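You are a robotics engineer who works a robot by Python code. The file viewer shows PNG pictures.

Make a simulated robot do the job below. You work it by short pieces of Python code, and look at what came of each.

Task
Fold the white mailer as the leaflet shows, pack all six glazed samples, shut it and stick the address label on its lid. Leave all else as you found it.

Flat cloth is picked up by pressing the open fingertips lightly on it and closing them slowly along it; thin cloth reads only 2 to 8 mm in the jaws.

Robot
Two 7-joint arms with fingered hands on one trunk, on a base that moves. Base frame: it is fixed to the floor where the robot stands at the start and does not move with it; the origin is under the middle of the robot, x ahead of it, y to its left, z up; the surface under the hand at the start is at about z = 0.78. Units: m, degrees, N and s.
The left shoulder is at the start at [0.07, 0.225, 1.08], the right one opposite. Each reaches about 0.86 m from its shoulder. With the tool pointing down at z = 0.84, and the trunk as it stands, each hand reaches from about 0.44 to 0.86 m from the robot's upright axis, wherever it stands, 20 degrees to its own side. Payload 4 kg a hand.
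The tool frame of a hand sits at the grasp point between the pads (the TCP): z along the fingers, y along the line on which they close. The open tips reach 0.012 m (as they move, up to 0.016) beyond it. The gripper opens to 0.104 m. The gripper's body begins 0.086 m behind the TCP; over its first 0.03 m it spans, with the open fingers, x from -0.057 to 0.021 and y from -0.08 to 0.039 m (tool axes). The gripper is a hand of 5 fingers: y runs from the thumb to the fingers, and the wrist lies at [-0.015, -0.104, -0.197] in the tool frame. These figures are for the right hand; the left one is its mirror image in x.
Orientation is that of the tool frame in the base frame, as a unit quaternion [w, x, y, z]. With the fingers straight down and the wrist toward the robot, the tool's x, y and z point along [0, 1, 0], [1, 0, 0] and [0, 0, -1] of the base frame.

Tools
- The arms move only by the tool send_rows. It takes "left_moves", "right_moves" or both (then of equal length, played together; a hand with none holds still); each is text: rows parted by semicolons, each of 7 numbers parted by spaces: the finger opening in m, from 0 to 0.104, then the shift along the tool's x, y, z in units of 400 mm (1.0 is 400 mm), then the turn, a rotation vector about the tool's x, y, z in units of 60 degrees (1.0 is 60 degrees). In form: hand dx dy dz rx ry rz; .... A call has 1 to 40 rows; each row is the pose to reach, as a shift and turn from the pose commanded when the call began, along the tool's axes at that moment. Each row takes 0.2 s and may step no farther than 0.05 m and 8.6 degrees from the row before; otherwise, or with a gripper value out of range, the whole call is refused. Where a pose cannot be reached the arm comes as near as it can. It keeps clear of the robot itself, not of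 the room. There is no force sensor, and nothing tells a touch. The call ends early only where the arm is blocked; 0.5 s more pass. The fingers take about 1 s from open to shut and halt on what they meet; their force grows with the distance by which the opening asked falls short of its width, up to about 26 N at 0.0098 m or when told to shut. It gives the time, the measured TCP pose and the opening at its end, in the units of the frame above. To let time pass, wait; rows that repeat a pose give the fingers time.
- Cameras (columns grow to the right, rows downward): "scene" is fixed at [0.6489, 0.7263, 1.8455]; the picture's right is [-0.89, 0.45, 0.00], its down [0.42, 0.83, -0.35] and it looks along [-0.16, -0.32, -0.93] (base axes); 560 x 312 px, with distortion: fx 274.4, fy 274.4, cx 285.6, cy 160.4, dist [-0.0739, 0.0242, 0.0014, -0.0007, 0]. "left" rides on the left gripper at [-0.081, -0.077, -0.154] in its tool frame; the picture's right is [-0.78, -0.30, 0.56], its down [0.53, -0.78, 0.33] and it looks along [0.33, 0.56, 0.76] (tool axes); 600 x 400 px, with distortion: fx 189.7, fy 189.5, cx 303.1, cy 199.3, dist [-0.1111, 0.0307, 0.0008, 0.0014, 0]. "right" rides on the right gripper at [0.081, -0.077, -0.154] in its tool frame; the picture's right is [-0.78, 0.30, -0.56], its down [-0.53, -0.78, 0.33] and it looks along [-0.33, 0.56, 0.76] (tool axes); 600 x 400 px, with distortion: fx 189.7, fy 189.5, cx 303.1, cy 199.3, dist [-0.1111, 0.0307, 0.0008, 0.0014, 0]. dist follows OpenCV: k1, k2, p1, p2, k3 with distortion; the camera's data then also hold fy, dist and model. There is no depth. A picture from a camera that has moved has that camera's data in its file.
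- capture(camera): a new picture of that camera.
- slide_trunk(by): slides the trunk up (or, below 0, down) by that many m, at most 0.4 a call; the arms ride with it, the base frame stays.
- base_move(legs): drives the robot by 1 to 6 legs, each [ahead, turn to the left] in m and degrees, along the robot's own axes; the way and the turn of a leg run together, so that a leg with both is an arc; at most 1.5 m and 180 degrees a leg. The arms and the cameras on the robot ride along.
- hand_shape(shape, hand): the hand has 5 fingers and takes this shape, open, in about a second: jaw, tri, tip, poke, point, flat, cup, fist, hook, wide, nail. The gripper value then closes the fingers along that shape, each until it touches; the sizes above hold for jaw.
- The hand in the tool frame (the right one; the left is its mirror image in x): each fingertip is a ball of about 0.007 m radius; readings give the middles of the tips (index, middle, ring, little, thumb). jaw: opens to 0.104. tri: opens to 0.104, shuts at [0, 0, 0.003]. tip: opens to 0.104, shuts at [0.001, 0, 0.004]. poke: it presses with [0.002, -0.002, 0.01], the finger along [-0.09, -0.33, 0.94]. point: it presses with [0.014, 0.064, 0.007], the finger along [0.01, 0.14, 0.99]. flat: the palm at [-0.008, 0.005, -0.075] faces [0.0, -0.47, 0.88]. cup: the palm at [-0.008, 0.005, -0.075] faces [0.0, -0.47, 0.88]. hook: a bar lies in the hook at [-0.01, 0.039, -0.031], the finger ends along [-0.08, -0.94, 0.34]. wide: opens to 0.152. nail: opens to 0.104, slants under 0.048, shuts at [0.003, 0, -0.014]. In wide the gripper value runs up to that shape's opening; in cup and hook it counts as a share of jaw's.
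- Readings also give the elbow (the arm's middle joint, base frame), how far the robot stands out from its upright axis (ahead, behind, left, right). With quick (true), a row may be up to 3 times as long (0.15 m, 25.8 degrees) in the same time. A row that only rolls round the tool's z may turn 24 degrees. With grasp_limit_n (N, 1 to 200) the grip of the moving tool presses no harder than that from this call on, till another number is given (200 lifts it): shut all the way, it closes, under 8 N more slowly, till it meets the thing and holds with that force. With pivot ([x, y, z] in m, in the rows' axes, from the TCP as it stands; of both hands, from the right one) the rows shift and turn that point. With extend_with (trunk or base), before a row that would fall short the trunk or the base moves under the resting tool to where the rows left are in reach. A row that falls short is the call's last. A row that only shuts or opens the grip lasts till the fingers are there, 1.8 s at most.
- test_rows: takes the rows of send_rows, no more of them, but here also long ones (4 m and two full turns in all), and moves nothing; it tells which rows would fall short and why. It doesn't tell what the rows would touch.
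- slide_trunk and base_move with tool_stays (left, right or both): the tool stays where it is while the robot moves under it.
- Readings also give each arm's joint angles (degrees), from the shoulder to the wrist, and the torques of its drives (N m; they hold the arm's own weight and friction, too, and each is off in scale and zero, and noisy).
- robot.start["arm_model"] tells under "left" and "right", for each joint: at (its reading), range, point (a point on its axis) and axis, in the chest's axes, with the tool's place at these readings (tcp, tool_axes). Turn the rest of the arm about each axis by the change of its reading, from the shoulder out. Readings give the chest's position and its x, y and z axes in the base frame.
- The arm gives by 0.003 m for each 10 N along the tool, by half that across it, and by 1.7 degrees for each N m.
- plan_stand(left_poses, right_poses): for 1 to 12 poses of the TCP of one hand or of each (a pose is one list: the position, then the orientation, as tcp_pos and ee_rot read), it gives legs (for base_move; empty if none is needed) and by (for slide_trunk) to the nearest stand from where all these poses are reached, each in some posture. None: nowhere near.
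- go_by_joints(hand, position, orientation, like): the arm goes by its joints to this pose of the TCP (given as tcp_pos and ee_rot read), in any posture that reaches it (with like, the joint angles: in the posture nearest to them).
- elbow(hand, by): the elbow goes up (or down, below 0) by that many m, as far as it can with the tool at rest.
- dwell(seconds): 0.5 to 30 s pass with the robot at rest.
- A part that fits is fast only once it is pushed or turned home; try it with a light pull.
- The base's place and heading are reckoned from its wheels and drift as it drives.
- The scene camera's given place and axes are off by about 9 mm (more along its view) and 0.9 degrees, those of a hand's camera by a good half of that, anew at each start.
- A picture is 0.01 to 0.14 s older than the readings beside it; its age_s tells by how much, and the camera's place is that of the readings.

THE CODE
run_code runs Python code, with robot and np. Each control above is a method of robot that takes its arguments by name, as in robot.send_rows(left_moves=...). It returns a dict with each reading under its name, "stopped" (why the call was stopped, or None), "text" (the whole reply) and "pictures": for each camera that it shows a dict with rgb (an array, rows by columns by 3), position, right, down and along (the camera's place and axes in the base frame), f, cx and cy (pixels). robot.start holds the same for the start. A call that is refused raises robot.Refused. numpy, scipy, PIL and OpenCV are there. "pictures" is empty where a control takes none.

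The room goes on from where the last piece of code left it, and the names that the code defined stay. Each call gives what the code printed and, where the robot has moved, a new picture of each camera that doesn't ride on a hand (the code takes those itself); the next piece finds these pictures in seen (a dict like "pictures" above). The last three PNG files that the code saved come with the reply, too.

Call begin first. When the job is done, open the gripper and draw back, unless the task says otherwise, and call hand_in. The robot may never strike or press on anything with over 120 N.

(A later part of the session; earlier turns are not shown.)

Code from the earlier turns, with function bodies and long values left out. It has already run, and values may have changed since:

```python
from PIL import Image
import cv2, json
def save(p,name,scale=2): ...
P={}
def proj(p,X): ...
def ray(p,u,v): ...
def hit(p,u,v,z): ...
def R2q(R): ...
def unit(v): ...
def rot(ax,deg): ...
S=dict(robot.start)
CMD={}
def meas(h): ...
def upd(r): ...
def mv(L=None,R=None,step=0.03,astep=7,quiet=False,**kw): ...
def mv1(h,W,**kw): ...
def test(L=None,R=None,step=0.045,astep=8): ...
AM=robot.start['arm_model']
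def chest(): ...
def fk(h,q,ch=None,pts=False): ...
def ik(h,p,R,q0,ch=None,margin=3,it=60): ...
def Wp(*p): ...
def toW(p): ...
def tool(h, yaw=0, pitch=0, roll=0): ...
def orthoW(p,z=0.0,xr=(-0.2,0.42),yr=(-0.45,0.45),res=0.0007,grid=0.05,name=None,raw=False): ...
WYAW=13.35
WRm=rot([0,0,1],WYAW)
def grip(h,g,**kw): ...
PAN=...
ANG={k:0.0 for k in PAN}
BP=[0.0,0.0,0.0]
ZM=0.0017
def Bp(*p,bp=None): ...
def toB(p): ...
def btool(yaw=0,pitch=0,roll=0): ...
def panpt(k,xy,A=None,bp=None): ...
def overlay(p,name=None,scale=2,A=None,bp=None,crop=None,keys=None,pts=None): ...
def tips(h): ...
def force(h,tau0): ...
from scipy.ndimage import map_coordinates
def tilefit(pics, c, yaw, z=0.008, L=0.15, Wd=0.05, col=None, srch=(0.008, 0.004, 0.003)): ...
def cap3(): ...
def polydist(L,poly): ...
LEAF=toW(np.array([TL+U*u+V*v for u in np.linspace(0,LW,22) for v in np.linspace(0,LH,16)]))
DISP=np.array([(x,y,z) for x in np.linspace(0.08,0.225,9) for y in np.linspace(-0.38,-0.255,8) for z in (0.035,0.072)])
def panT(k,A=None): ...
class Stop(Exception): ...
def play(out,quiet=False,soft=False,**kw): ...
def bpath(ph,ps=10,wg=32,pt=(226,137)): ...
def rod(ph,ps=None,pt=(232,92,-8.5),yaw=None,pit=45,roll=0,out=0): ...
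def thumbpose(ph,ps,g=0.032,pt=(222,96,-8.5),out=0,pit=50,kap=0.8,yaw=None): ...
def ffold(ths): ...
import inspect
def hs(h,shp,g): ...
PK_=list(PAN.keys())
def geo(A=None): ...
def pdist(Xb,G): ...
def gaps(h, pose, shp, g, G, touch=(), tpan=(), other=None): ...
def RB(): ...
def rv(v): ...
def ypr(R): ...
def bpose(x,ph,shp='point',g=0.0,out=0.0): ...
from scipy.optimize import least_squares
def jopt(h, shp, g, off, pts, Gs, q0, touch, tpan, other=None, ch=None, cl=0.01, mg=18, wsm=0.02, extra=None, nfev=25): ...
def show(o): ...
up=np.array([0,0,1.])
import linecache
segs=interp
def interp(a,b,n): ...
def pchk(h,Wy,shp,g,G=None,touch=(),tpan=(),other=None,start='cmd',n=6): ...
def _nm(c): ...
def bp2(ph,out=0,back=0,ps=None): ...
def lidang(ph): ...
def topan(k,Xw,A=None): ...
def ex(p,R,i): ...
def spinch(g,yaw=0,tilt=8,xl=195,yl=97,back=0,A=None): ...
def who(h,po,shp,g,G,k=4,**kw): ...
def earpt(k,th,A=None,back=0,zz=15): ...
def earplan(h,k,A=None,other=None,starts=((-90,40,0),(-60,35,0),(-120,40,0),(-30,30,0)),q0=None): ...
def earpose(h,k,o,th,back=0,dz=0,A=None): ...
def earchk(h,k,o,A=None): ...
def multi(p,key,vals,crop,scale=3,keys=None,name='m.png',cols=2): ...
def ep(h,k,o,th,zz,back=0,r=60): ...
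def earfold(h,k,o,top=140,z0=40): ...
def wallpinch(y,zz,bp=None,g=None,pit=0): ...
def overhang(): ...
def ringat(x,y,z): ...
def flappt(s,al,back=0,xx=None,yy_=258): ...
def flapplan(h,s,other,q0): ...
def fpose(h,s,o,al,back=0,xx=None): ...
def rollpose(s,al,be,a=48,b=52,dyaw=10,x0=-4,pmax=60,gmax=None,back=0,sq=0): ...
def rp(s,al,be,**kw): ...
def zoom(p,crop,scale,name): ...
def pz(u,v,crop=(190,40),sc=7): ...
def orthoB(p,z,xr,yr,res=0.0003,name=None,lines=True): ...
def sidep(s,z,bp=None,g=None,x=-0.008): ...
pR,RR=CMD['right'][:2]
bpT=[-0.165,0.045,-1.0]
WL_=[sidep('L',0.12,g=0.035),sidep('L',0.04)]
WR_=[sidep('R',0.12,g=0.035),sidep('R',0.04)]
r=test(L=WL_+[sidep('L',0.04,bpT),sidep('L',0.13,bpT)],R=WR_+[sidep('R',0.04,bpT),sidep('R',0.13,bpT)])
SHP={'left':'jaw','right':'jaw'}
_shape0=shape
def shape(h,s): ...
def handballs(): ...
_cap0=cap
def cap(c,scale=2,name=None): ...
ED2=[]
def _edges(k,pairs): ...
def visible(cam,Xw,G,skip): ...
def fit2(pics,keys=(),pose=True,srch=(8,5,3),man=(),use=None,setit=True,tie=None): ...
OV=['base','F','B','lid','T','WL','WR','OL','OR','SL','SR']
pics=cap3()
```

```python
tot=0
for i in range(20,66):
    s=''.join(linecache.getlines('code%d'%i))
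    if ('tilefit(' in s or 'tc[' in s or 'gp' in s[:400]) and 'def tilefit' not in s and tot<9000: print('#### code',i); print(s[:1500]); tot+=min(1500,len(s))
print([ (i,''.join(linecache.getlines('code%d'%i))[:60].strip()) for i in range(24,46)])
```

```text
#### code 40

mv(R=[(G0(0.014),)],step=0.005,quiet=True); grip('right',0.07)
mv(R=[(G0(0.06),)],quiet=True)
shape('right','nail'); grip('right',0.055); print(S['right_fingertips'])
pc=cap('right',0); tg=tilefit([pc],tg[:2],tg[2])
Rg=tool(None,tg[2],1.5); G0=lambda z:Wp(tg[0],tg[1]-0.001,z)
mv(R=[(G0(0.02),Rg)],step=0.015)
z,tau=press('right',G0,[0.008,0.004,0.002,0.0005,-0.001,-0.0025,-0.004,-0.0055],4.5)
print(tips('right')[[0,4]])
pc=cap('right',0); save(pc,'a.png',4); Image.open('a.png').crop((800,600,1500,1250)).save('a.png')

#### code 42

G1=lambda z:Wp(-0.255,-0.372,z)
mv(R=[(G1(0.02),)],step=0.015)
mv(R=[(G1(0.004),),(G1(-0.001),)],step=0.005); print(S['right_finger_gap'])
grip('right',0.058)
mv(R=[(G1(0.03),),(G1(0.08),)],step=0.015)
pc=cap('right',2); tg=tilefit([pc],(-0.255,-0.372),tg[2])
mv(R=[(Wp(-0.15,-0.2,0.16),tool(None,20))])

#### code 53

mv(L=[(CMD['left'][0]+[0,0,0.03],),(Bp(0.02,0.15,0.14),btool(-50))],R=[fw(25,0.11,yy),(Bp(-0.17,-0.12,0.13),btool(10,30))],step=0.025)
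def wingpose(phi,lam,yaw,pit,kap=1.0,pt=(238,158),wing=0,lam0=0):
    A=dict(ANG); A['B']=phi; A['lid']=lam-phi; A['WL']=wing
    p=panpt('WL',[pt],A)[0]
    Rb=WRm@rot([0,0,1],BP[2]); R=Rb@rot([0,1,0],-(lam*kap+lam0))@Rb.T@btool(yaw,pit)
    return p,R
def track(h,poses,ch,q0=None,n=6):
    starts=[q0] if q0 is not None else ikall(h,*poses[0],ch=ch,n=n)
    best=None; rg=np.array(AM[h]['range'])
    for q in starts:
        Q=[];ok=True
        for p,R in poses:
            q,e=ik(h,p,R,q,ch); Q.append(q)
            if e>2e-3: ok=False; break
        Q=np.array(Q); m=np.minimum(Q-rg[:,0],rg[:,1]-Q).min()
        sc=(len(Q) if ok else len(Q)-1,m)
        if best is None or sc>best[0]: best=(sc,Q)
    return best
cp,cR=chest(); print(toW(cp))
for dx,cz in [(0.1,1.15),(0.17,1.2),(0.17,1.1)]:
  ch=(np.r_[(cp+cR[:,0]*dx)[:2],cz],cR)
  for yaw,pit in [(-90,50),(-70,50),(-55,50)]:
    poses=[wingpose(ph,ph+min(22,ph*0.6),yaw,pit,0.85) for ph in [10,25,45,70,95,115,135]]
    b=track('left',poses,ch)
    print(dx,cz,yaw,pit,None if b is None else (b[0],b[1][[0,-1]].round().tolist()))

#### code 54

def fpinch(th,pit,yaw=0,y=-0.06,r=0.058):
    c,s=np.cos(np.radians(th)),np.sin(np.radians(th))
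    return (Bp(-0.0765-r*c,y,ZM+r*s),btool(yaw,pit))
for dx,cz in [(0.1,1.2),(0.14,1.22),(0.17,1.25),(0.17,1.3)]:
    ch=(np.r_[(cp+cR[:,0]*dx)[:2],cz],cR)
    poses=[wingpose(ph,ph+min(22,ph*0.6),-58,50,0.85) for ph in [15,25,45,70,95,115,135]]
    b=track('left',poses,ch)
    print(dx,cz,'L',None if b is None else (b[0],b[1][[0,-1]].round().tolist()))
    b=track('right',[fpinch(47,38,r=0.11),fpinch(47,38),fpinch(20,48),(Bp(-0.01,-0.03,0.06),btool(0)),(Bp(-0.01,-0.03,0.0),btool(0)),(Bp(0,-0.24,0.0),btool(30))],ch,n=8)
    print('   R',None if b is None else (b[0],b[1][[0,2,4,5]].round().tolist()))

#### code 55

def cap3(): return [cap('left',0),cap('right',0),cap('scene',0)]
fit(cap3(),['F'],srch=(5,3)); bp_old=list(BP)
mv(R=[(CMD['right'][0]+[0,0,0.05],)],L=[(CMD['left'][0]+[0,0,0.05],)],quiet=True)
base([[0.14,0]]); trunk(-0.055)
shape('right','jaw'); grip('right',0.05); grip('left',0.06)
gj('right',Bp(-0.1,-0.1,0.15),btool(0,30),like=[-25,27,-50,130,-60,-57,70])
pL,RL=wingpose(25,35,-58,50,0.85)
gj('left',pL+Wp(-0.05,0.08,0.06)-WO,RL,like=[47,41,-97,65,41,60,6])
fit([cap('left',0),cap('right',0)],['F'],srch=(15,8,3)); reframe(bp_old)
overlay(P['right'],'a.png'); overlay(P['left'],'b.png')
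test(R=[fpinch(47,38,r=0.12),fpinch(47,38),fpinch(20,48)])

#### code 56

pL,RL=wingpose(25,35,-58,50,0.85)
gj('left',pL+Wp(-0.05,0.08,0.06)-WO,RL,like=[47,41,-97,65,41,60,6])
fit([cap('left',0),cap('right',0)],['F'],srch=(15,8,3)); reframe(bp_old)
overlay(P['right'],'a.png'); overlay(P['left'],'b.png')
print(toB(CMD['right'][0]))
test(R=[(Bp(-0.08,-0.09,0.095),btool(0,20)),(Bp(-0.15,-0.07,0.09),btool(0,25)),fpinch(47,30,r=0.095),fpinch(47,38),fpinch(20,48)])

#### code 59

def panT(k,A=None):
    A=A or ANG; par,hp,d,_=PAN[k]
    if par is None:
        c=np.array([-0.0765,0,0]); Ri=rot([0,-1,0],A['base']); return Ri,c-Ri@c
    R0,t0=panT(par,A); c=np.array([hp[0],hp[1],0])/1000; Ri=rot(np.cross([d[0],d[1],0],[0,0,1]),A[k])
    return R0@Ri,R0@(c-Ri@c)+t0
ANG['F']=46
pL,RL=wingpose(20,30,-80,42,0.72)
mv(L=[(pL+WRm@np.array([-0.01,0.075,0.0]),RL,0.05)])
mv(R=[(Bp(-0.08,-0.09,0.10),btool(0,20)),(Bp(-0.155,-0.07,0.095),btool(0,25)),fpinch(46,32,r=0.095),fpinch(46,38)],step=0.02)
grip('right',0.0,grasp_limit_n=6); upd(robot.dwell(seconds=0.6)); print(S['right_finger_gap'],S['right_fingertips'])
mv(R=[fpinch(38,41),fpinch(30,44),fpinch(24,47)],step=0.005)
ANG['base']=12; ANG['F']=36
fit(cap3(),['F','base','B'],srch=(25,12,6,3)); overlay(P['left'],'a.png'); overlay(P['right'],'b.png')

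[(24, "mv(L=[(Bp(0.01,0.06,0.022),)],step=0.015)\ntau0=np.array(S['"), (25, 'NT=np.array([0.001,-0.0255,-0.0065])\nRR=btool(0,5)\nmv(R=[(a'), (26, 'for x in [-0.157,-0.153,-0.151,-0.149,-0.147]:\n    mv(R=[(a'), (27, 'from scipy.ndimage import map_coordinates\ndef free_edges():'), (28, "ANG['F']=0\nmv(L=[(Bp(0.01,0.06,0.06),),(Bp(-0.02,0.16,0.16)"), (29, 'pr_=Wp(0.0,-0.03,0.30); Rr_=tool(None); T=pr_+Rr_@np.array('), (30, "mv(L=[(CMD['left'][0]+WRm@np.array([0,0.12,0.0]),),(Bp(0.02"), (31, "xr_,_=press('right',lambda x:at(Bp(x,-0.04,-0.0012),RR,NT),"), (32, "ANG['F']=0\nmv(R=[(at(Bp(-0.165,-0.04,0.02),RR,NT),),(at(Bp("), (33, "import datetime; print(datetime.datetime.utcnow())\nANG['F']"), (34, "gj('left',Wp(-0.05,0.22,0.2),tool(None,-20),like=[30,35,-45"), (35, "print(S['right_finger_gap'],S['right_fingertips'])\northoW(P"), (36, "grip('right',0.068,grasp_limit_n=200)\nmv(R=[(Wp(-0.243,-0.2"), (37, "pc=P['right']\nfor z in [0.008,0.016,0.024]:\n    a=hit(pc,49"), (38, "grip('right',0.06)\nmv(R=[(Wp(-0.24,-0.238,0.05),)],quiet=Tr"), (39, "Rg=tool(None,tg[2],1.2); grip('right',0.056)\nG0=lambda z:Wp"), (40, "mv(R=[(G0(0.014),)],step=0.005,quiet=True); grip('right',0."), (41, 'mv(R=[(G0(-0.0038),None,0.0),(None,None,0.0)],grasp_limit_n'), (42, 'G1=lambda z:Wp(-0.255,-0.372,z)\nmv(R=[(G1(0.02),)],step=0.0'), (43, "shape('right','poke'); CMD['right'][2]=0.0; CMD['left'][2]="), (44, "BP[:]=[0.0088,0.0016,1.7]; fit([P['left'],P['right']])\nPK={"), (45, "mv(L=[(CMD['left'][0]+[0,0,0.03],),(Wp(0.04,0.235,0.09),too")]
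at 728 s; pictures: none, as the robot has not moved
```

```python
mv(L=[(Bp(-0.04,0.24,0.13),btool(-50,5))],R=[(Bp(-0.06,-0.22,0.13),btool(45,2))],quiet=True)
Wy=[(Wp(-0.255,-0.33,0.08),tool(None,5,1.5)),(Wp(-0.255,-0.369,0.06),tool(None,-4.7,1.5))]
pchk('right',Wy,'jaw',0.104); r=test(R=Wy+[(Wp(-0.255,-0.369,0.0),)])
mv(R=Wy); print(toW(np.array(S['right_elbow'])))
pc=cap('right',2); tg=tilefit([pc],(-0.255,-0.369),-4.7)
for s_ in ('tip','tri','nail'):
    shape('right',s_)
    for g in (0.06,0.05): grip('right',g); print(s_,g,S['right_finger_gap'],S['right_fingertips'])
```

```text
gaps ['ttip 69', 'l1 40']
9 rows: every row is in reach
right fingertips at the last pose, as now bent (base frame): [[0.23, 0.154, 0.775], [0.233, 0.137, 0.775], [0.235, 0.121, 0.779], [0.239, 0.106, 0.791], [0.181, 0.14, 0.774]]
right p [0.2054 0.1434 0.8367] err mm [ 0.6 -1.  -3.3] deg 0.2 gap 0.0342 q [-34.0, 55.5, 16.3, 107.7, 46.8, -41.7, 14.3] elb [-0.1933, 0.033, 1.0984]
[-0.6681 -0.3861  0.3184]
tile [-0.2545 -0.3718 -4.0318] n 40 ends 8 med mm 0.50
right tip 0.1035 [[0.0005, 0.0578, 0.0032], [-0.0088, -0.0038, -0.0433], [-0.027, -0.0081, -0.0511], [-0.037, -0.0087, -0.0566], [-0.0002, -0.0583, 0.0025]]
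tip 0.06 0.0591 [[-0.0001, 0.0367, 0.0043], [-0.0095, -0.0042, -0.0474], [-0.0248, -0.0067, -0.0548], [-0.0356, -0.0082, -0.0613], [0.0006, -0.0379, 0.0029]]
tip 0.05 0.0487 [[-0.0004, 0.0308, 0.0043], [-0.0095, -0.0042, -0.0474], [-0.0248, -0.0067, -0.0548], [-0.036, -0.0085, -0.0624], [0.0002, -0.0325, 0.0025]]
right tri 0.0962 [[0.0083, 0.0558, 0.0039], [-0.0087, 0.0543, 0.0039], [-0.0248, -0.0067, -0.0548], [-0.0374, -0.0077, -0.0614], [0.0001, -0.0587, 0.0018]]
tri 0.06 0.0584 [[0.0071, 0.0363, 0.0035], [-0.0092, 0.0377, 0.0039], [-0.0256, -0.0074, -0.0561], [-0.0359, -0.008, -0.0621], [-0.0006, -0.0359, 0.0029]]
tri 0.05 0.0483 [[0.0095, 0.0325, 0.0044], [-0.0089, 0.031, 0.0035], [-0.0249, -0.0068, -0.0544], [-0.0359, -0.008, -0.0621], [0.0, -0.0322, 0.0034]]
right nail 0.0939 [[0.0008, 0.0591, 0.0018], [-0.0092, -0.0033, -0.0435], [-0.0249, -0.0068, -0.0544], [-0.0359, -0.008, -0.0621], [0.0005, -0.0584, 0.0019]]
nail 0.06 0.0607 [[-0.001, 0.0368, -0.0055], [-0.0095, -0.0049, -0.0477], [-0.0249, -0.0068, -0.0544], [-0.0359, -0.008, -0.0621], [0.0, -0.0381, -0.0049]]
nail 0.05 0.0437 [[0.0009, 0.0256, -0.0136], [-0.0088, -0.004, -0.05], [-0.0247, -0.007, -0.0572], [-0.0351, -0.0071, -0.0644], [-0.0002, -0.0279, -0.0105]]
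at 742 s; pictures: scene, right.png
```

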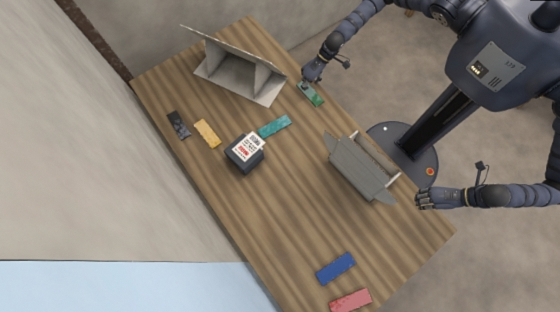

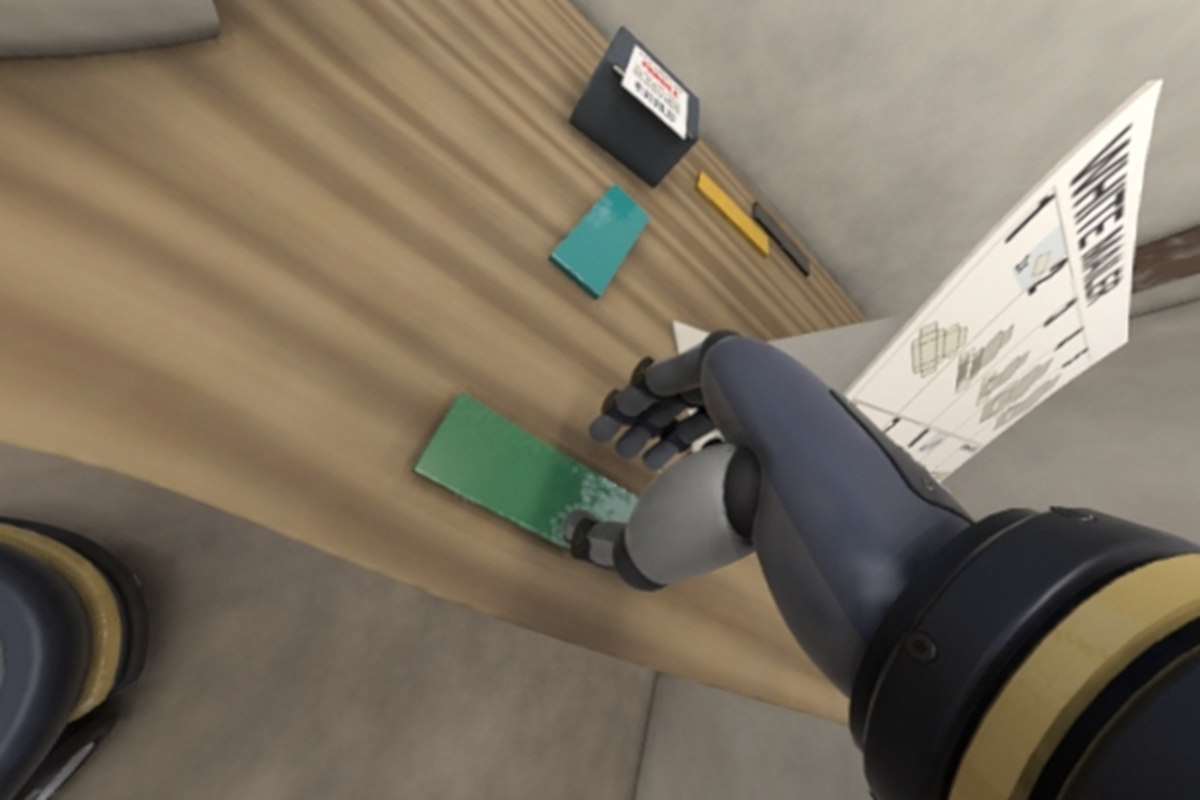

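```python
def ballz(h): 
    p,R=meas(h); return (toW(p+np.array(S[h+'_fingertips'])@R.T)[:,2]*1000).round(1)
def trial(h,tg,shp,g0,zs,F,pit,dzc=0.0,fz=6,dy=0.0,T=5):
    Rg=tool(None,tg[2],pit); G0=lambda z:Wp(tg[0],tg[1],z)+Rg@[dy,0,0]
    if SHP[h]!=shp: shape(h,shp)
    mv1(h,[(G0(zs[0]+0.012),Rg,g0)],step=0.015,quiet=True,grasp_limit_n=200); tau=np.array(S[h+'_joint torques'])
    for z in zs:
        mv1(h,[(G0(z),)],quiet=True,step=0.004); f=force(h,tau)
        if f[2]>fz: break
    print(shp,'z',z,'F',f.round(1),'gap',S[h+'_finger_gap'],'balls',ballz(h)[[0,1,4]])
    mv1(h,[(G0(z+dzc),None,0.0),(None,None,0.0)],grasp_limit_n=F,quiet=True); upd(robot.dwell(seconds=0.7))
    print('  closed',S[h+'_finger_gap'],'balls',ballz(h)[[0,1,4]],'F',force(h,tau).round(1)); zt=toW(meas(h)[0])[2]
    mv1(h,[(G0(zt+0.007),)],step=0.003,quiet=True); gs=[S[h+'_finger_gap']]
    for i in range(T):
        if gs[-1]<0.035: break
        upd(robot.dwell(seconds=1.5)); gs.append(S[h+'_finger_gap'])
    print('  held',gs,'balls',ballz(h)[[0,1,4]]); I=zoom(cap(h,0),(200,140,400,320),3,None)
    if gs[-1]>0.035: mv1(h,[(G0(zt+0.0005),)],step=0.003,quiet=True)
    mv1(h,[(None,None,0.062)],quiet=True,grasp_limit_n=200); mv1(h,[(G0(0.05),)],step=0.015,quiet=True)
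    return tilefit([cap(h,0)],tg[:2],tg[2]),I
def strip(ims,name,cols=3):
    w_,h_=ims[0].size; I=Image.new('RGB',(w_*min(cols,len(ims)),h_*((len(ims)+cols-1)//cols))); [I.paste(im,((i%cols)*w_,(i//cols)*h_)) for i,im in enumerate(ims)]; I.save(name)
tg,I1=trial('right',tg,'tip',0.06,[0.014,0.012,0.0105,0.009,0.0075,0.006],4,1.2)
tg,I2=trial('right',tg,'tri',0.06,[0.014,0.012,0.0105,0.009,0.0075,0.006],4,1.0,fz=9)
tg,I3=trial('right',tg,'nail',0.056,[0.004,0.002,0.0005,-0.001,-0.0025,-0.004,-0.0055],3.5,1.5,dzc=-0.0025,fz=4.5)
strip([I1,I2,I3],'m.png')
```

```text
right tip 0.0976 [[0.0003, 0.0568, 0.0023], [-0.0084, -0.0031, -0.0483], [-0.0247, -0.0073, -0.056], [-0.0365, -0.0074, -0.0624], [0.0005, -0.059, 0.0009]]
tip z 0.009 F [-1.4 -1.1  6.7] gap 0.0601 balls [ 8.6 60.2  7.8]
  closed 0.0451 balls [ 7.1 66.3  7.8] F [-1.4 -0.3  6. ]
  held [0.0439, 0.0419, 0.0419, 0.0419, 0.0419, 0.0419] balls [15.1 73.1 13.7]
tile [-0.2563 -0.3699 -4.8372] n 36 ends 8 med mm 0.45
right tri 0.0964 [[0.0085, 0.0587, 0.003], [-0.0095, 0.0535, 0.0042], [-0.0248, -0.007, -0.0559], [-0.037, -0.0076, -0.0621], [0.0007, -0.0591, 0.0021]]
tri z 0.009 F [-2.3  1.   9.2] gap 0.0595 balls [7.5 7.4 8.3]
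  closed 0.0454 balls [7.8 8.4 8.7] F [-3.4 -0.4  9.2]
  held [0.0441, 0.0441, 0.0441, 0.0441, 0.0441, 0.0441] balls [12.1 13.5 12. ]
tile [-0.2558 -0.3719 -4.2991] n 35 ends 8 med mm 0.36
right nail 0.1017 [[0.0006, 0.0557, 0.0033], [-0.0089, -0.004, -0.0441], [-0.0249, -0.007, -0.0548], [-0.0378, -0.0081, -0.0619], [0.0004, -0.0592, 0.0022]]
nail z 0.0005 F [-3.4  1.   5.6] gap 0.0559 balls [10.1 49.3 10.4]
  closed 0.0441 balls [12.3 51.5 11.8] F [ 0.6 -0.2  0.4]
  held [0.0436, 0.0436, 0.0436, 0.0436, 0.0436, 0.0436] balls [16.5 57.  17.4]
tile [-0.2519 -0.3726 -5.2677] n 34 ends 8 med mm 0.57
at 798 s; pictures: scene, m.png
```

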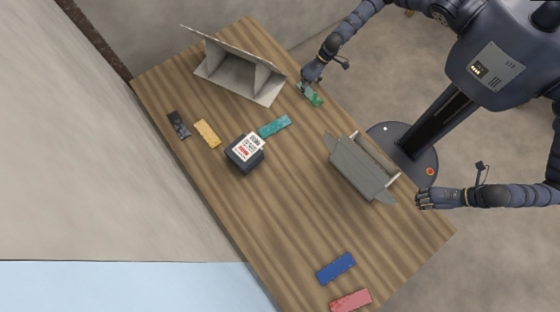

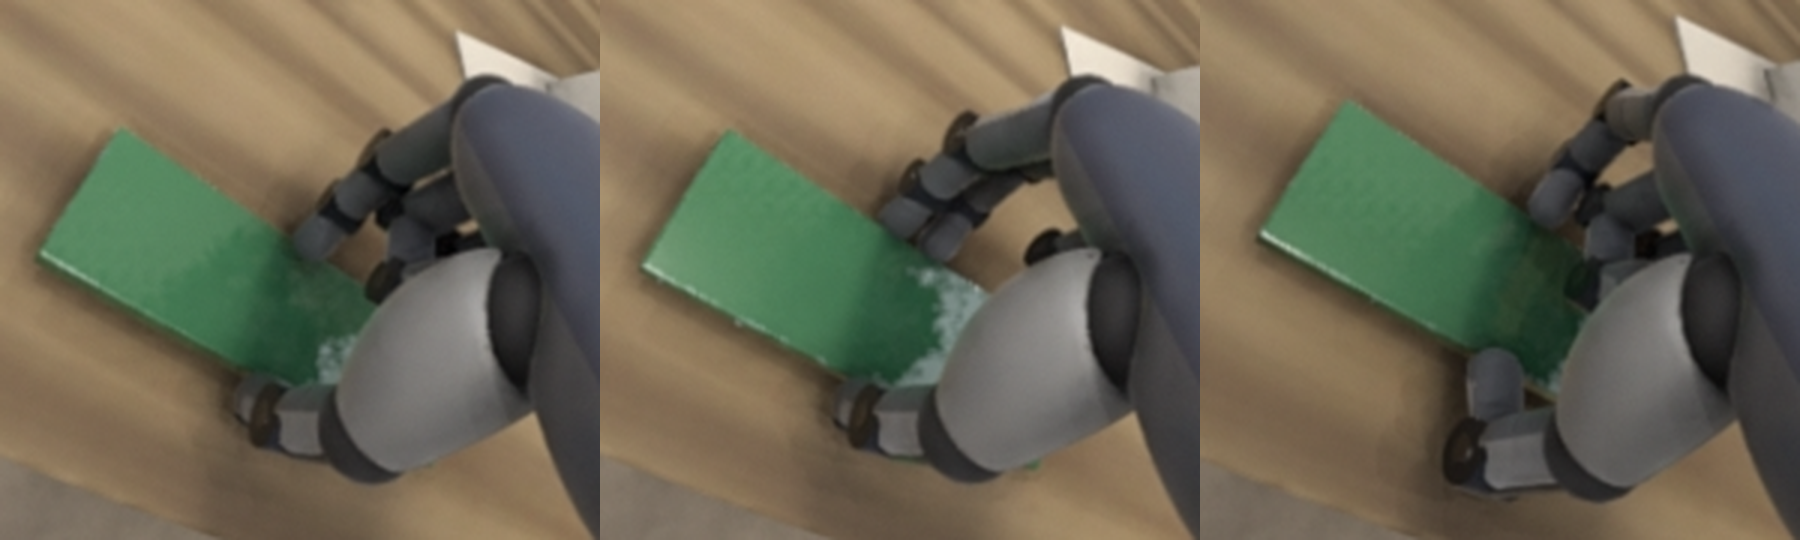

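```python
def tgrip(h,tg,F=4,g0=0.06,z0=0.0,pit=1.0,fz=8,dy=0.0,shp='tri',R=None):
    Rg=tool(None,tg[2],pit) if R is None else R; G0=lambda z:Wp(tg[0],tg[1],z+z0)+Rg@[dy,0,0]
    if SHP[h]!=shp: shape(h,shp)
    mv1(h,[(G0(0.026),Rg,g0)],step=0.015,quiet=True,grasp_limit_n=200); mv1(h,[(G0(0.017),)],step=0.005,quiet=True); tau=np.array(S[h+'_joint torques'])
    for z in (0.0135,0.012,0.0105,0.009,0.0075,0.006,0.0045):
        mv1(h,[(G0(z),)],quiet=True,step=0.004); f=force(h,tau)
        if f[2]>fz: break
    print('z',z,'F',f.round(1),'gap',S[h+'_finger_gap'],'balls',ballz(h)[[0,1,4]])
    mv1(h,[(G0(z),None,0.0),(None,None,0.0)],grasp_limit_n=F,quiet=True); upd(robot.dwell(seconds=0.7))
    print('  closed',S[h+'_finger_gap'],'balls',ballz(h)[[0,1,4]],'F',force(h,tau).round(1),S[h+'_fingertips'])
    return G0,toW(meas(h)[0])[2]-z0,tau
G0,zt,tau=tgrip('right',tg)
mv(R=[(G0(zt+0.004),)],step=0.003,quiet=True); mv(R=[(G0(zt+0.016),)],step=0.004,quiet=True)
print('lifted',S['right_finger_gap'],ballz('right')[[0,1,4]],force('right',tau).round(1)); ims=[zoom(cap('right',0),(200,140,400,320),3,None)]
for i in range(2):
    mv(R=[(G0(zt+0.016)+WRm@[0.03,0.06,0],),(G0(zt+0.016),)]*3,step=0.03,quiet=True); print(S['time'] if 'time' in S else '',S['right_finger_gap'],S['right_fingertips'][0],S['right_fingertips'][4])
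    upd(robot.dwell(seconds=4)); print(S['right_finger_gap']); ims.append(zoom(cap('right',0),(200,140,400,320),3,None))
strip(ims,'m.png')
```

```text
right tri 0.0928 [[0.0077, 0.0578, 0.003], [-0.0089, 0.052, 0.0041], [-0.0252, -0.0075, -0.0549], [-0.0353, -0.0077, -0.062], [-0.0005, -0.0585, 0.0021]]
z 0.009 F [-1.6 -1.   8.3] gap 0.0603 balls [9.3 9.4 8.9]
  closed 0.045 balls [8.9 9.7 8.7] F [-3.4 -0.8 10. ] [[0.0096, 0.0242, 0.0038], [-0.0099, 0.0254, 0.0029], [-0.0248, -0.0067, -0.0583], [-0.0363, -0.0079, -0.0649], [-0.0014, -0.0391, 0.0033]]
lifted 0.0435 [23.3 22.7 23.2] [ 1.5 -0.2 -3.1]
 0.0435 [0.0096, 0.0242, 0.0038] [0.0, -0.0369, 0.0029]
0.0435
 0.0 [0.0079, 0.0027, 0.0035] [0.0005, -0.0058, 0.003]
0.0
at 823 s; pictures: scene, m.png
```

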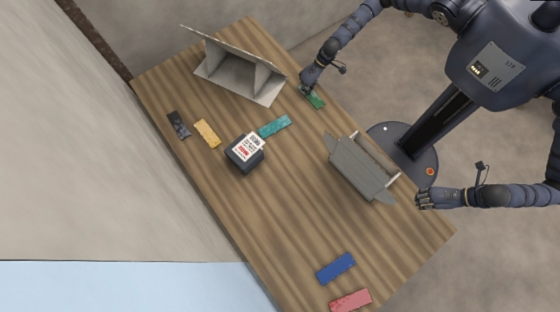

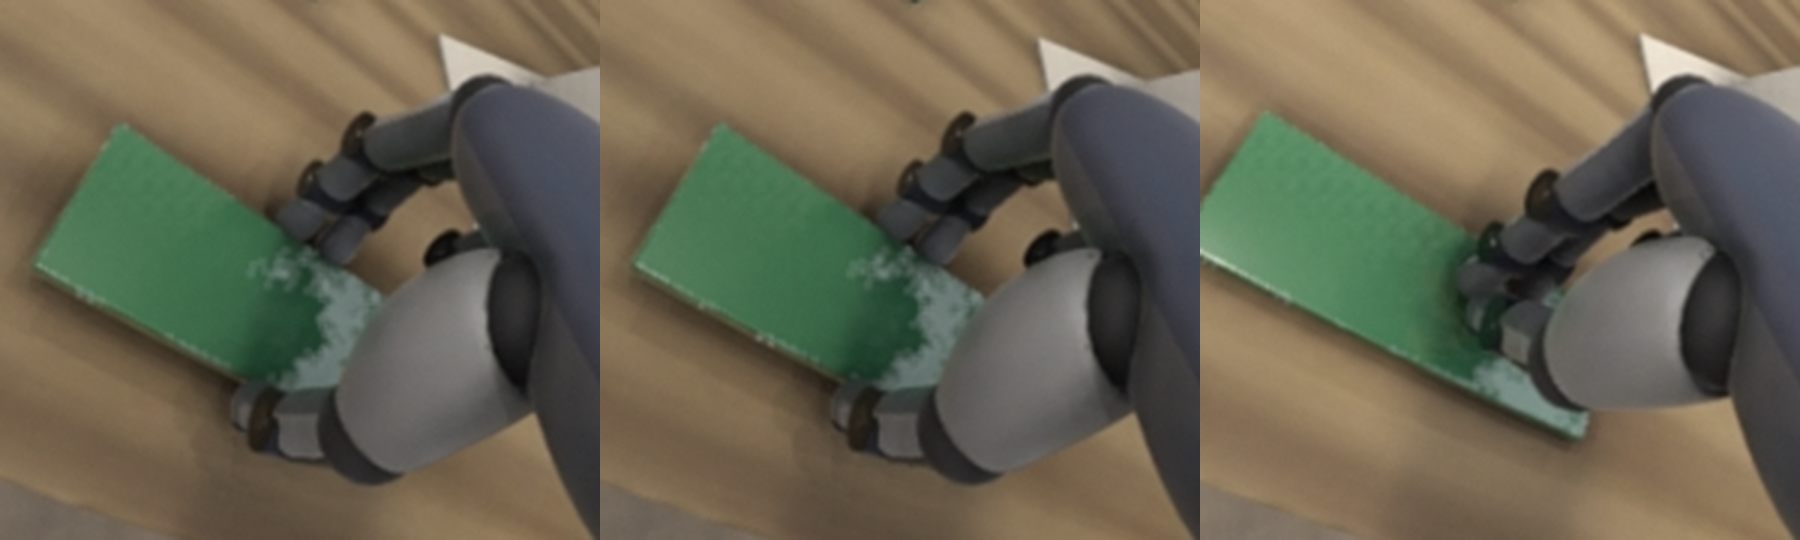

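```python
mv(R=[(None,None,0.062)],quiet=True,grasp_limit_n=200); mv(R=[(G0(0.06),)],quiet=True)
pc=cap('right',0); tg=tilefit([pc],(-0.245,-0.345),-5,srch=(0.02,0.008,0.004,0.003))
ps=cap('scene',0); orthoW(ps,0.008,(-0.34,0.44),(-0.9,0.5),0.0011,0.1,name='a.png')
def pose7(p,R): return [float(v) for v in p]+list(R2q(R))
def standW(r):
    if not r.get('legs') and r.get('legs') is None: return r['text']
    x,y,hd=S['robot x, y, heading']
    for d,t in r['legs']:
        if abs(t)<1e-6: x+=d*np.cos(np.radians(hd)); y+=d*np.sin(np.radians(hd))
        else:
            rr=d/np.radians(t); x+=rr*(np.sin(np.radians(hd+t))-np.sin(np.radians(hd))); y-=rr*(np.cos(np.radians(hd+t))-np.cos(np.radians(hd))); hd+=t
    return toW(np.array([x,y,0]))[:2].round(3),round(hd-WYAW),r['by'],r['legs']
TL={'yellow':(0.227,-0.513,0),'black':(0.30,-0.635,0),'blue':(0.19,0.252,-99),'red':(0.228,0.37,-111)}
for h,ks in (('right',('yellow','black')),('left',('yellow','black')),('left',('blue','red'))):
    r=robot.plan_stand(**{h+'_poses':[pose7(Wp(TL[k][0],TL[k][1],0.01),tool(None,TL[k][2],1)) for k in ks]}); print(h,ks,standW(r))
```

```text
tile [-0.2491 -0.3577 -3.8067] n 43 ends 7 med mm 0.58
right ('yellow', 'black') (array([-0.349, -0.267]), -1, -0.2, [[0.0, -51.3], [0.4802, 0.0], [0.0, 51.3]])
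left ('yellow', 'black') (array([-0.353, -0.492]), -31, -0.1, [[0.0, -63.4], [0.6708, 0.0], [0.0, 33.4]])
left ('blue', 'red') (array([-0.268,  0.031]), -1, -0.2, [[0.0, -11.3], [0.3824, 0.0], [0.0, 11.3]])
at 825 s; pictures: scene, a.png
```

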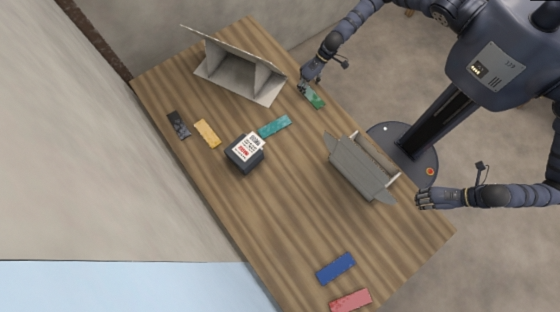

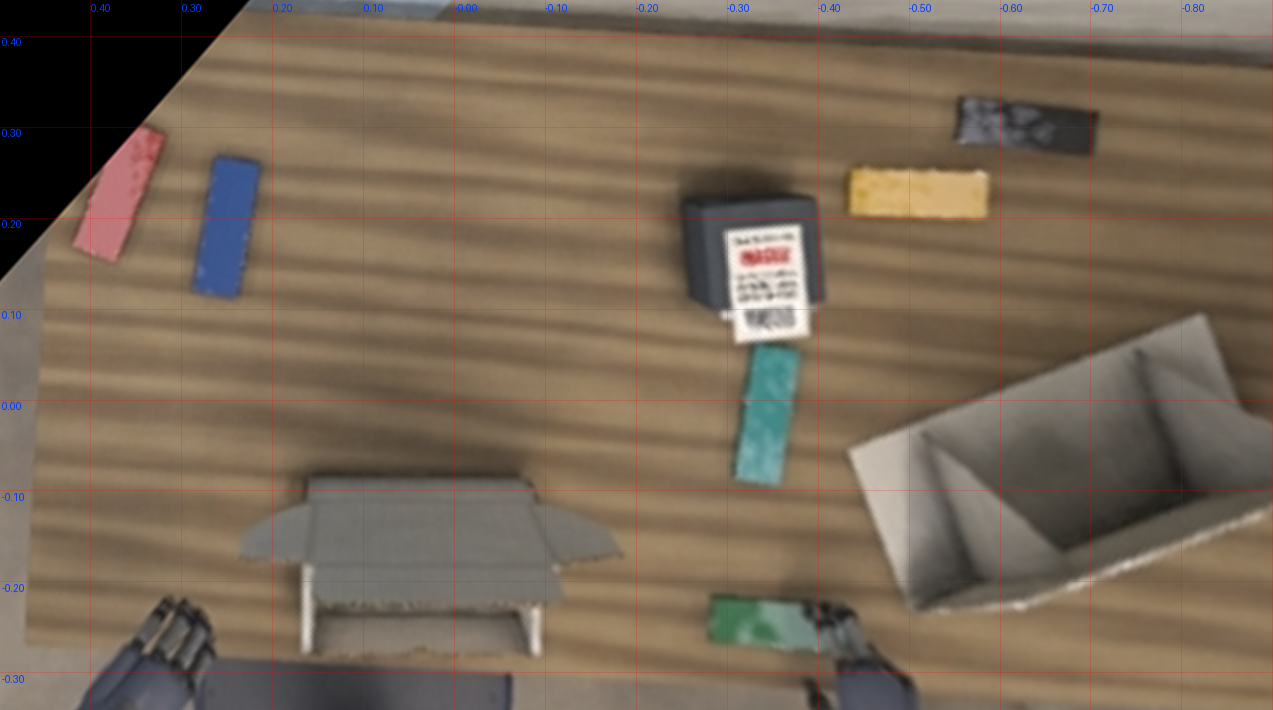

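```python
pl=cap('left',0); zoom(ps,(350,0,560,210),5,'z.png'); save(pl,'b.png',2)
print(toW(np.array(S['chest position'])),toW(pl['position']),toW(ps['position']),S['robot x, y, heading'])
print(robot.start['text'][:1500])
```

```text
[-0.643   0.1144  0.4816] [-0.3327  0.2982  0.2798] [0.3178 0.1098 1.083 ] [-0.2823, 0.5249, 12.2]
t: 0.0
left_tcp_pos: [0.3271, 0.4888, 1.0022]
left_ee_rot: [0.0, 0.707, 0.707, 0.0]
left_finger_gap: 0.1036
left_shape: jaw
left_fingertips: [[-0.0059, 0.0578, 0.003], [0.0112, 0.0582, 0.0049], [0.0287, 0.0603, -0.0007], [0.0434, 0.057, -0.0188], [-0.0007, -0.0595, 0.0019]]
left_joint angles: [-14.3, 62.8, 65.5, 123.2, 81.6, -108.0, 8.4]
left_joint torques: [1.56, 13.78, 3.88, 1.07, -0.05, 0.83, -0.04]
left_elbow: [0.043, 0.5279, 0.9477]
right_tcp_pos: [0.5091, 0.0017, 1.0319]
right_ee_rot: [0.0, 0.707, 0.707, 0.0]
right_finger_gap: 0.1038
right_shape: jaw
right_fingertips: [[0.0058, 0.0582, 0.003], [-0.0107, 0.059, 0.0037], [-0.0286, 0.0586, 0.0003], [-0.0425, 0.0571, -0.0193], [0.0001, -0.059, 0.0019]]
right_joint angles: [96.9, 17.4, -70.8, 104.8, -116.2, 105.1, -101.1]
right_joint torques: [12.25, -0.76, 6.5, -1.07, -1.16, 0.04, 0.14]
right_elbow: [0.3857, -0.3048, 1.1246]
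trunk travel left (down, up): [-0.575, 0.365]
robot x, y, heading: [-0.0015, -0.0015, 0.1]
stands out: [0.585, 0.27, 0.592, 0.371]
chest position: [0.0003, 0.0011, 1.0795]
chest axes: [[1.0, 0.0, -0.0001], [0.0, 1.0, -0.0002], [0.0001, 0.0002, 1.0]]
at 825 s; pictures: z.png, b.png
```

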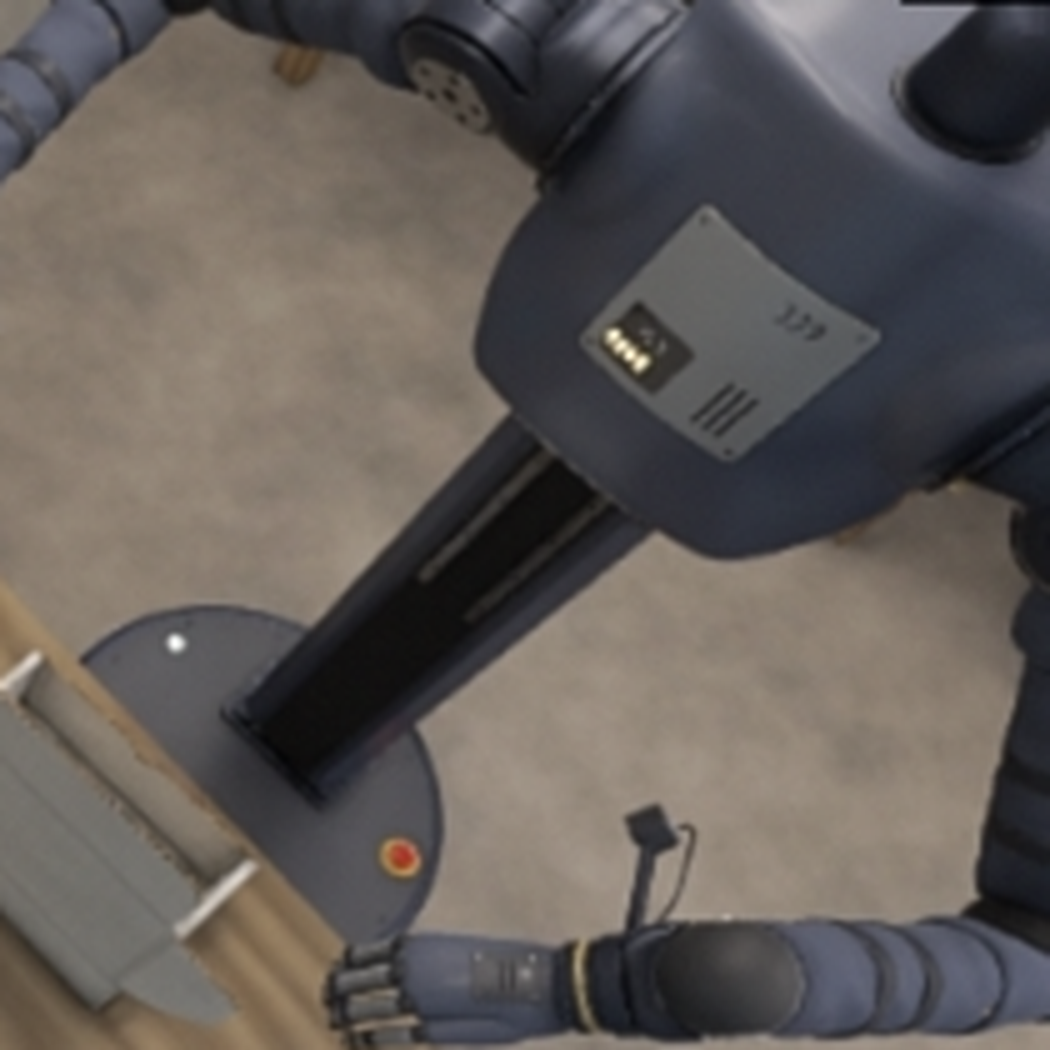

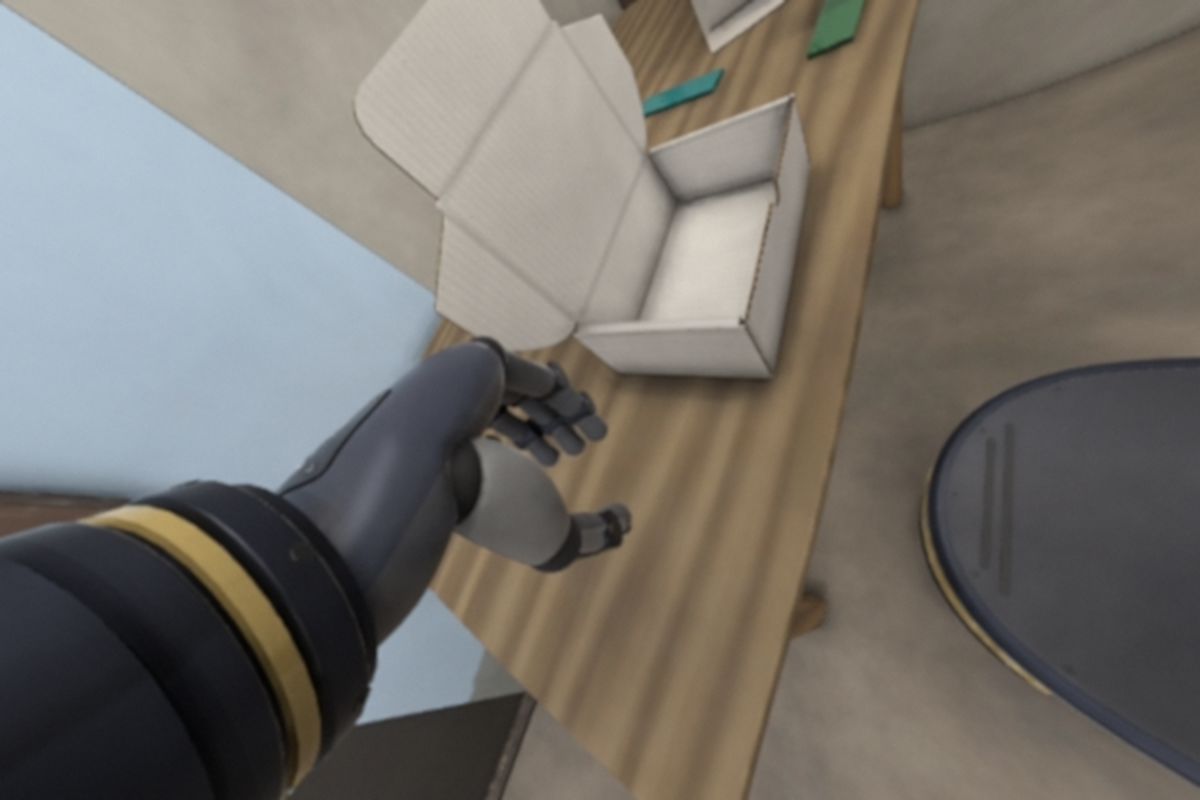

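```python
cp,cR=chest()
def sz(u,v): return np.array([350+u/5-0.5,v/5-0.5])
def sym(uvR,uvL,x0):
    f=lambda x:np.r_[proj(ps,cp+cR@[x[0],-x[1],x[2]])[0]-sz(*uvR),proj(ps,cp+cR@[x[0],x[1],x[2]])[0]-sz(*uvL)]
    s=least_squares(f,x0); return s.x.round(3),np.abs(s.fun).max().round(1)
for z in (0.1,0.15,0.2,0.25,0.3):
    print(z,[np.linalg.norm((hit(ps,*sz(*uv),z)-cp)[:2]).round(3) for uv in [(85,660),(200,605),(300,625),(442,820),(405,930)]],[((hit(ps,*sz(*uv),z)-cp)@cR)[:2].round(3).tolist() for uv in [(222,713),(320,803),(240,712),(325,790),(410,725)]])
# chest outline and name plate, for assumed distances ahead of the axis
for a in (0.08,0.11,0.14,0.17):
    o=np.array(ps['position']); out=[]
    for uv in [(480,370),(715,558),(705,207),(880,335),(583,342),(728,461)]:
        d=ray(ps,*sz(*uv)); t=(a-(o-cp)@cR[:,0])/(d@cR[:,0]); out.append((((o+t*d)-cp)@cR)[1:].round(3).tolist())
    print(a,out)
print(np.array(AM['left']['point']).round(3))
```

```text
0.1 [np.float64(0.288), np.float64(0.348), np.float64(0.367), np.float64(0.347), np.float64(0.303)] [[-0.15, -0.097], [-0.155, 0.085], [-0.171, -0.082], [-0.176, 0.077], [-0.35, 0.092]]
0.15 [np.float64(0.275), np.float64(0.318), np.float64(0.331), np.float64(0.316), np.float64(0.286)] [[-0.118, -0.094], [-0.123, 0.083], [-0.139, -0.079], [-0.143, 0.075], [-0.313, 0.09]]
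0.2 [np.float64(0.265), np.float64(0.29), np.float64(0.295), np.float64(0.287), np.float64(0.272)] [[-0.087, -0.091], [-0.092, 0.081], [-0.107, -0.076], [-0.111, 0.073], [-0.276, 0.087]]
0.25 [np.float64(0.259), np.float64(0.263), np.float64(0.26), np.float64(0.259), np.float64(0.261)] [[-0.055, -0.088], [-0.06, 0.079], [-0.075, -0.074], [-0.079, 0.072], [-0.239, 0.085]]
0.3 [np.float64(0.256), np.float64(0.239), np.float64(0.224), np.float64(0.233), np.float64(0.253)] [[-0.024, -0.085], [-0.029, 0.077], [-0.043, -0.071], [-0.047, 0.07], [-0.202, 0.083]]
0.08 [[-0.101, -0.215], [0.11, -0.21], [-0.061, -0.016], [0.063, -0.015], [-0.06, -0.142], [0.064, -0.143]]
0.11 [[-0.097, -0.187], [0.106, -0.182], [-0.058, 0.005], [0.062, 0.006], [-0.057, -0.116], [0.062, -0.118]]
0.14 [[-0.094, -0.159], [0.103, -0.154], [-0.056, 0.026], [0.06, 0.027], [-0.055, -0.091], [0.06, -0.092]]
0.17 [[-0.09, -0.131], [0.1, -0.127], [-0.053, 0.047], [0.058, 0.048], [-0.052, -0.066], [0.059, -0.067]]
[[ 0.07   0.155  0.   ]
 [ 0.07   0.225  0.   ]
 [ 0.059  0.313 -0.044]
 [ 0.045  0.527 -0.132]
 [ 0.105  0.532 -0.052]
 [ 0.225  0.503  0.12 ]
 [ 0.258  0.503  0.076]]
at 825 s; pictures: none, as the robot has not moved
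```

```python
def chW(x,y,hd,z): return Wp(x,y,z),WRm@rot([0,0,1],hd)
def armgap(h,q,ch=None,G=None):
    p,R,J,A=fk(h,q,ch,True); pts=[J[1],J[3],J[5]]; X=np.array([a+(b-a)*t for a,b in zip(pts[:-1],pts[1:]) for t in np.linspace(0,1,9)]); W3=toW(X)
    return dict(leaf=round((np.linalg.norm(W3[:,None]-LEAF[None],axis=2).min()-0.05)*1000),box=round((pdist(toB(X),G or geo()).min()-0.05)*1000),low=round(W3[:,2].min()*1000-50),elb=toW(J[3]).round(2).tolist())
def handgap(h,po,shp='jaw',g=0.06):
    N_,C_,r=hs(h,shp,g); W3=toW(po[0]+C_@po[1].T)
    box=lambda lo,hi:(np.linalg.norm(np.maximum(0,np.maximum(np.array(lo)-W3,W3-np.array(hi))),axis=1)-r).min()
    return dict(leaf=round((np.linalg.norm(W3[:,None]-LEAF[None],axis=2).min(1)-r).min()*1000),disp=round(box([0.075,-0.39,0],[0.23,-0.25,0.075])*1000),wall=round((0.405+0.048*W3[:,1]-W3[:,0]-r).min()*1000),box=round((pdist(toB(po[0]+C_@po[1].T),geo()).min(1)-r).min()*1000))
PS={'black':(0.30,-0.635,-6),'yellow':(0.227,-0.513,0),'corr':(0.305,-0.32,-3),'open':(0.2,-0.14,-3),'open2':(0.02,-0.19,-20),'teal':(-0.015,-0.348,-99),'s1':(-0.14,-0.30,-10),'s2':(-0.03,-0.30,-10)}
for st in [(-0.35,-0.46,-28,0.48),(-0.35,-0.46,-28,0.56)]:
    ch=chW(*st); print(st)
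    for k,(x,y,yw) in PS.items():
        po=(Wp(x,y,0.012),tool(None,yw,1)); q,e=ik('left',*po,[25,35,-35,90,20,-50,30],ch,8)
        print('  ',k,'err %.0f'%(e*1000),q.round(0),armgap('left',q,ch),handgap('left',po))
```

```text
(-0.35, -0.46, -28, 0.48)
   black err 0 [ 34.   7. -34.  65.  -6. -67.  54.] {'leaf': 74, 'box': 181, 'low': 157, 'elb': [0.01, -0.36, 0.22]} {'leaf': 194, 'disp': 203, 'wall': 17, 'box': 509}
   yellow err 0 [ 14.  21. -30.  97.  -7. -78.  60.] {'leaf': 127, 'box': 59, 'low': 133, 'elb': [-0.05, -0.24, 0.18]} {'leaf': 163, 'disp': 74, 'wall': 97, 'box': 376}
   corr err 0 [  6.  49. -20.  93.  19. -56.  52.] {'leaf': 211, 'box': 10, 'low': 157, 'elb': [-0.03, -0.1, 0.26]} {'leaf': 303, 'disp': 21, 'wall': 28, 'box': 285}
   open err 0 [-56.  70.  14. 104.  15. -29.  75.] {'leaf': 224, 'box': 12, 'low': 157, 'elb': [-0.1, 0.02, 0.4]} {'leaf': 308, 'disp': 84, 'wall': 142, 'box': 136}
   open2 err 0 [-58.  13.  32. 125.  44. -39. -14.] {'leaf': 224, 'box': -36, 'low': 157, 'elb': [-0.37, -0.1, 0.3]} {'leaf': 207, 'disp': 31, 'wall': 313, 'box': -26}
   teal err 0 [ -0.  81. -58. 123.  75. -17. -44.] {'leaf': 197, 'box': 47, 'low': 157, 'elb': [-0.02, -0.01, 0.41]} {'leaf': 167, 'disp': 44, 'wall': 337, 'box': 95}
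   s1 err 0 [-56.  53. -42. 135. -55. -69. 102.] {'leaf': 173, 'box': 88, 'low': 157, 'elb': [-0.21, 0.01, 0.35]} {'leaf': 111, 'disp': 155, 'wall': 471, 'box': 125}
   s2 err 0 [-55.  50. -16. 136. -29. -57.  84.] {'leaf': 143, 'box': 57, 'low': 157, 'elb': [-0.21, 0.0, 0.34]} {'leaf': 80, 'disp': 45, 'wall': 361, 'box': 102}
(-0.35, -0.46, -28, 0.56)
   black err 0 [ 35.   3. -33.  46. -12. -52.  59.] {'leaf': 74, 'box': 232, 'low': 157, 'elb': [-0.0, -0.39, 0.3]} {'leaf': 194, 'disp': 203, 'wall': 17, 'box': 509}
   yellow err 0 [ 12.  17. -30.  83. -13. -65.  63.] {'leaf': 102, 'box': 84, 'low': 158, 'elb': [-0.07, -0.25, 0.25]} {'leaf': 163, 'disp': 74, 'wall': 97, 'box': 376}
   corr err 0 [  7.  41. -23.  79.  13. -45.  51.] {'leaf': 241, 'box': 35, 'low': 157, 'elb': [-0.04, -0.13, 0.31]} {'leaf': 303, 'disp': 21, 'wall': 28, 'box': 285}
   open err 0 [-33.  60.  -7.  90.  10. -24.  69.] {'leaf': 289, 'box': 10, 'low': 157, 'elb': [-0.11, -0.01, 0.41]} {'leaf': 308, 'disp': 84, 'wall': 142, 'box': 136}
   open2 err 0 [-58.  32.  12. 110.  17. -19.  23.] {'leaf': 269, 'box': -36, 'low': 157, 'elb': [-0.3, -0.03, 0.4]} {'leaf': 207, 'disp': 31, 'wall': 313, 'box': -26}
   teal err 0 [ 15.  71. -81. 108.  85. -10. -57.] {'leaf': 197, 'box': 71, 'low': 157, 'elb': [-0.01, -0.04, 0.44]} {'leaf': 167, 'disp': 44, 'wall': 337, 'box': 95}
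   s1 err 0 [-58.  36. -29. 119. -57. -50.  98.] {'leaf': 173, 'box': 147, 'low': 157, 'elb': [-0.29, -0.03, 0.4]} {'leaf': 111, 'disp': 155, 'wall': 471, 'box': 125}
   s2 err 0 [-48.  39. -19. 120. -34. -47.  82.] {'leaf': 143, 'box': 70, 'low': 157, 'elb': [-0.25, -0.03, 0.37]} {'leaf': 80, 'disp': 45, 'wall': 361, 'box': 102}
at 825 s; pictures: none, as the robot has not moved
```

```python
cp,cR=chest()
def relpose(x,y,z,yaw=0,pit=0,rol=0):
    cp,cR=chest(); hd=np.degrees(np.arctan2(cR[1,0],cR[0,0]))-WYAW; return (cp+cR@[x,y,z],tool(None,hd+yaw,pit,rol))
WR_=[(Wp(-0.22,-0.30,0.16),tool(None,0,30)),(Wp(-0.16,-0.22,0.36),tool(None,5,65)),relpose(0.47,-0.30,0.04,10,75)]
print([handgap('right',po) for s_ in segs(WR_,3,CMD['right'][:2]) for po in s_]); r=test(R=WR_)
ch=chW(-0.36,0.06,-10,0.42)
for k,(x,y,yw,z) in {'blue':(0.19,0.252,-99,0.42),'red':(0.228,0.37,-111,0.40),'mid':(0.08,0.36,-50,0.45),'st':(-0.02,0.36,-3,0.48),'st2':(-0.06,0.36,-3,0.52)}.items():
    ch=chW(-0.36,0.06,-10,z); po=(Wp(x,y,0.012),tool(None,yw,1)); q,e=ik('left',*po,[25,35,-35,90,20,-50,30],ch,8)
    print('  ',k,'err %.0f'%(e*1000),q.round(0),armgap('left',q,ch),handgap('left',po))
```

```text
[{'leaf': 83, 'disp': 270, 'wall': 580, 'box': 232}, {'leaf': 105, 'disp': 269, 'wall': 575, 'box': 207}, {'leaf': 126, 'disp': 272, 'wall': 569, 'box': 182}, {'leaf': 147, 'disp': 293, 'wall': 554, 'box': 160}, {'leaf': 176, 'disp': 326, 'wall': 540, 'box': 170}, {'leaf': 224, 'disp': 347, 'wall': 527, 'box': 174}, {'leaf': 265, 'disp': 390, 'wall': 535, 'box': 196}, {'leaf': 298, 'disp': 435, 'wall': 543, 'box': 221}, {'leaf': 337, 'disp': 482, 'wall': 552, 'box': 254}]
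13 rows: right hand would fall short: row 13 (row 13: joint 4 at its end (1 is at the shoulder); short by 0.032 m and 2.0 degrees; the last pose is in reach with the trunk moved by 0.05 m; with extend_with the robot looks for a place from which the rows are in reach)
right fingertips at the last pose, as now bent (base frame): [[0.252, 0.346, 1.335], [0.259, 0.329, 1.335], [0.201, 0.289, 1.307], [0.2, 0.275, 1.308], [0.236, 0.33, 1.261]]
   blue err 0 [ 44.  52. -55.  77. 103. -70. -81.] {'leaf': 700, 'box': 179, 'low': 157, 'elb': [-0.05, 0.49, 0.27]} {'leaf': 738, 'disp': 442, 'wall': 160, 'box': 229}
   red err 0 [  53.   49.  -53.   49.  103.  -92. -109.] {'leaf': 696, 'box': 163, 'low': 157, 'elb': [-0.02, 0.47, 0.27]} {'leaf': 857, 'disp': 556, 'wall': 107, 'box': 319}
   mid err 0 [ -1.  83. -41. 108.  92. -18. -33.] {'leaf': 707, 'box': 212, 'low': 157, 'elb': [-0.18, 0.59, 0.4]} {'leaf': 809, 'disp': 560, 'wall': 272, 'box': 143}
   st err 0 [-51.  63.  -4. 127.  -8. -42.  75.] {'leaf': 714, 'box': 119, 'low': 157, 'elb': [-0.31, 0.58, 0.37]} {'leaf': 716, 'disp': 550, 'wall': 386, 'box': 47}
   st2 err 0 [-53.  54.  -7. 123. -18. -37.  75.] {'leaf': 726, 'box': 132, 'low': 157, 'elb': [-0.35, 0.56, 0.39]} {'leaf': 718, 'disp': 564, 'wall': 426, 'box': 67}
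at 825 s; pictures: scene
```

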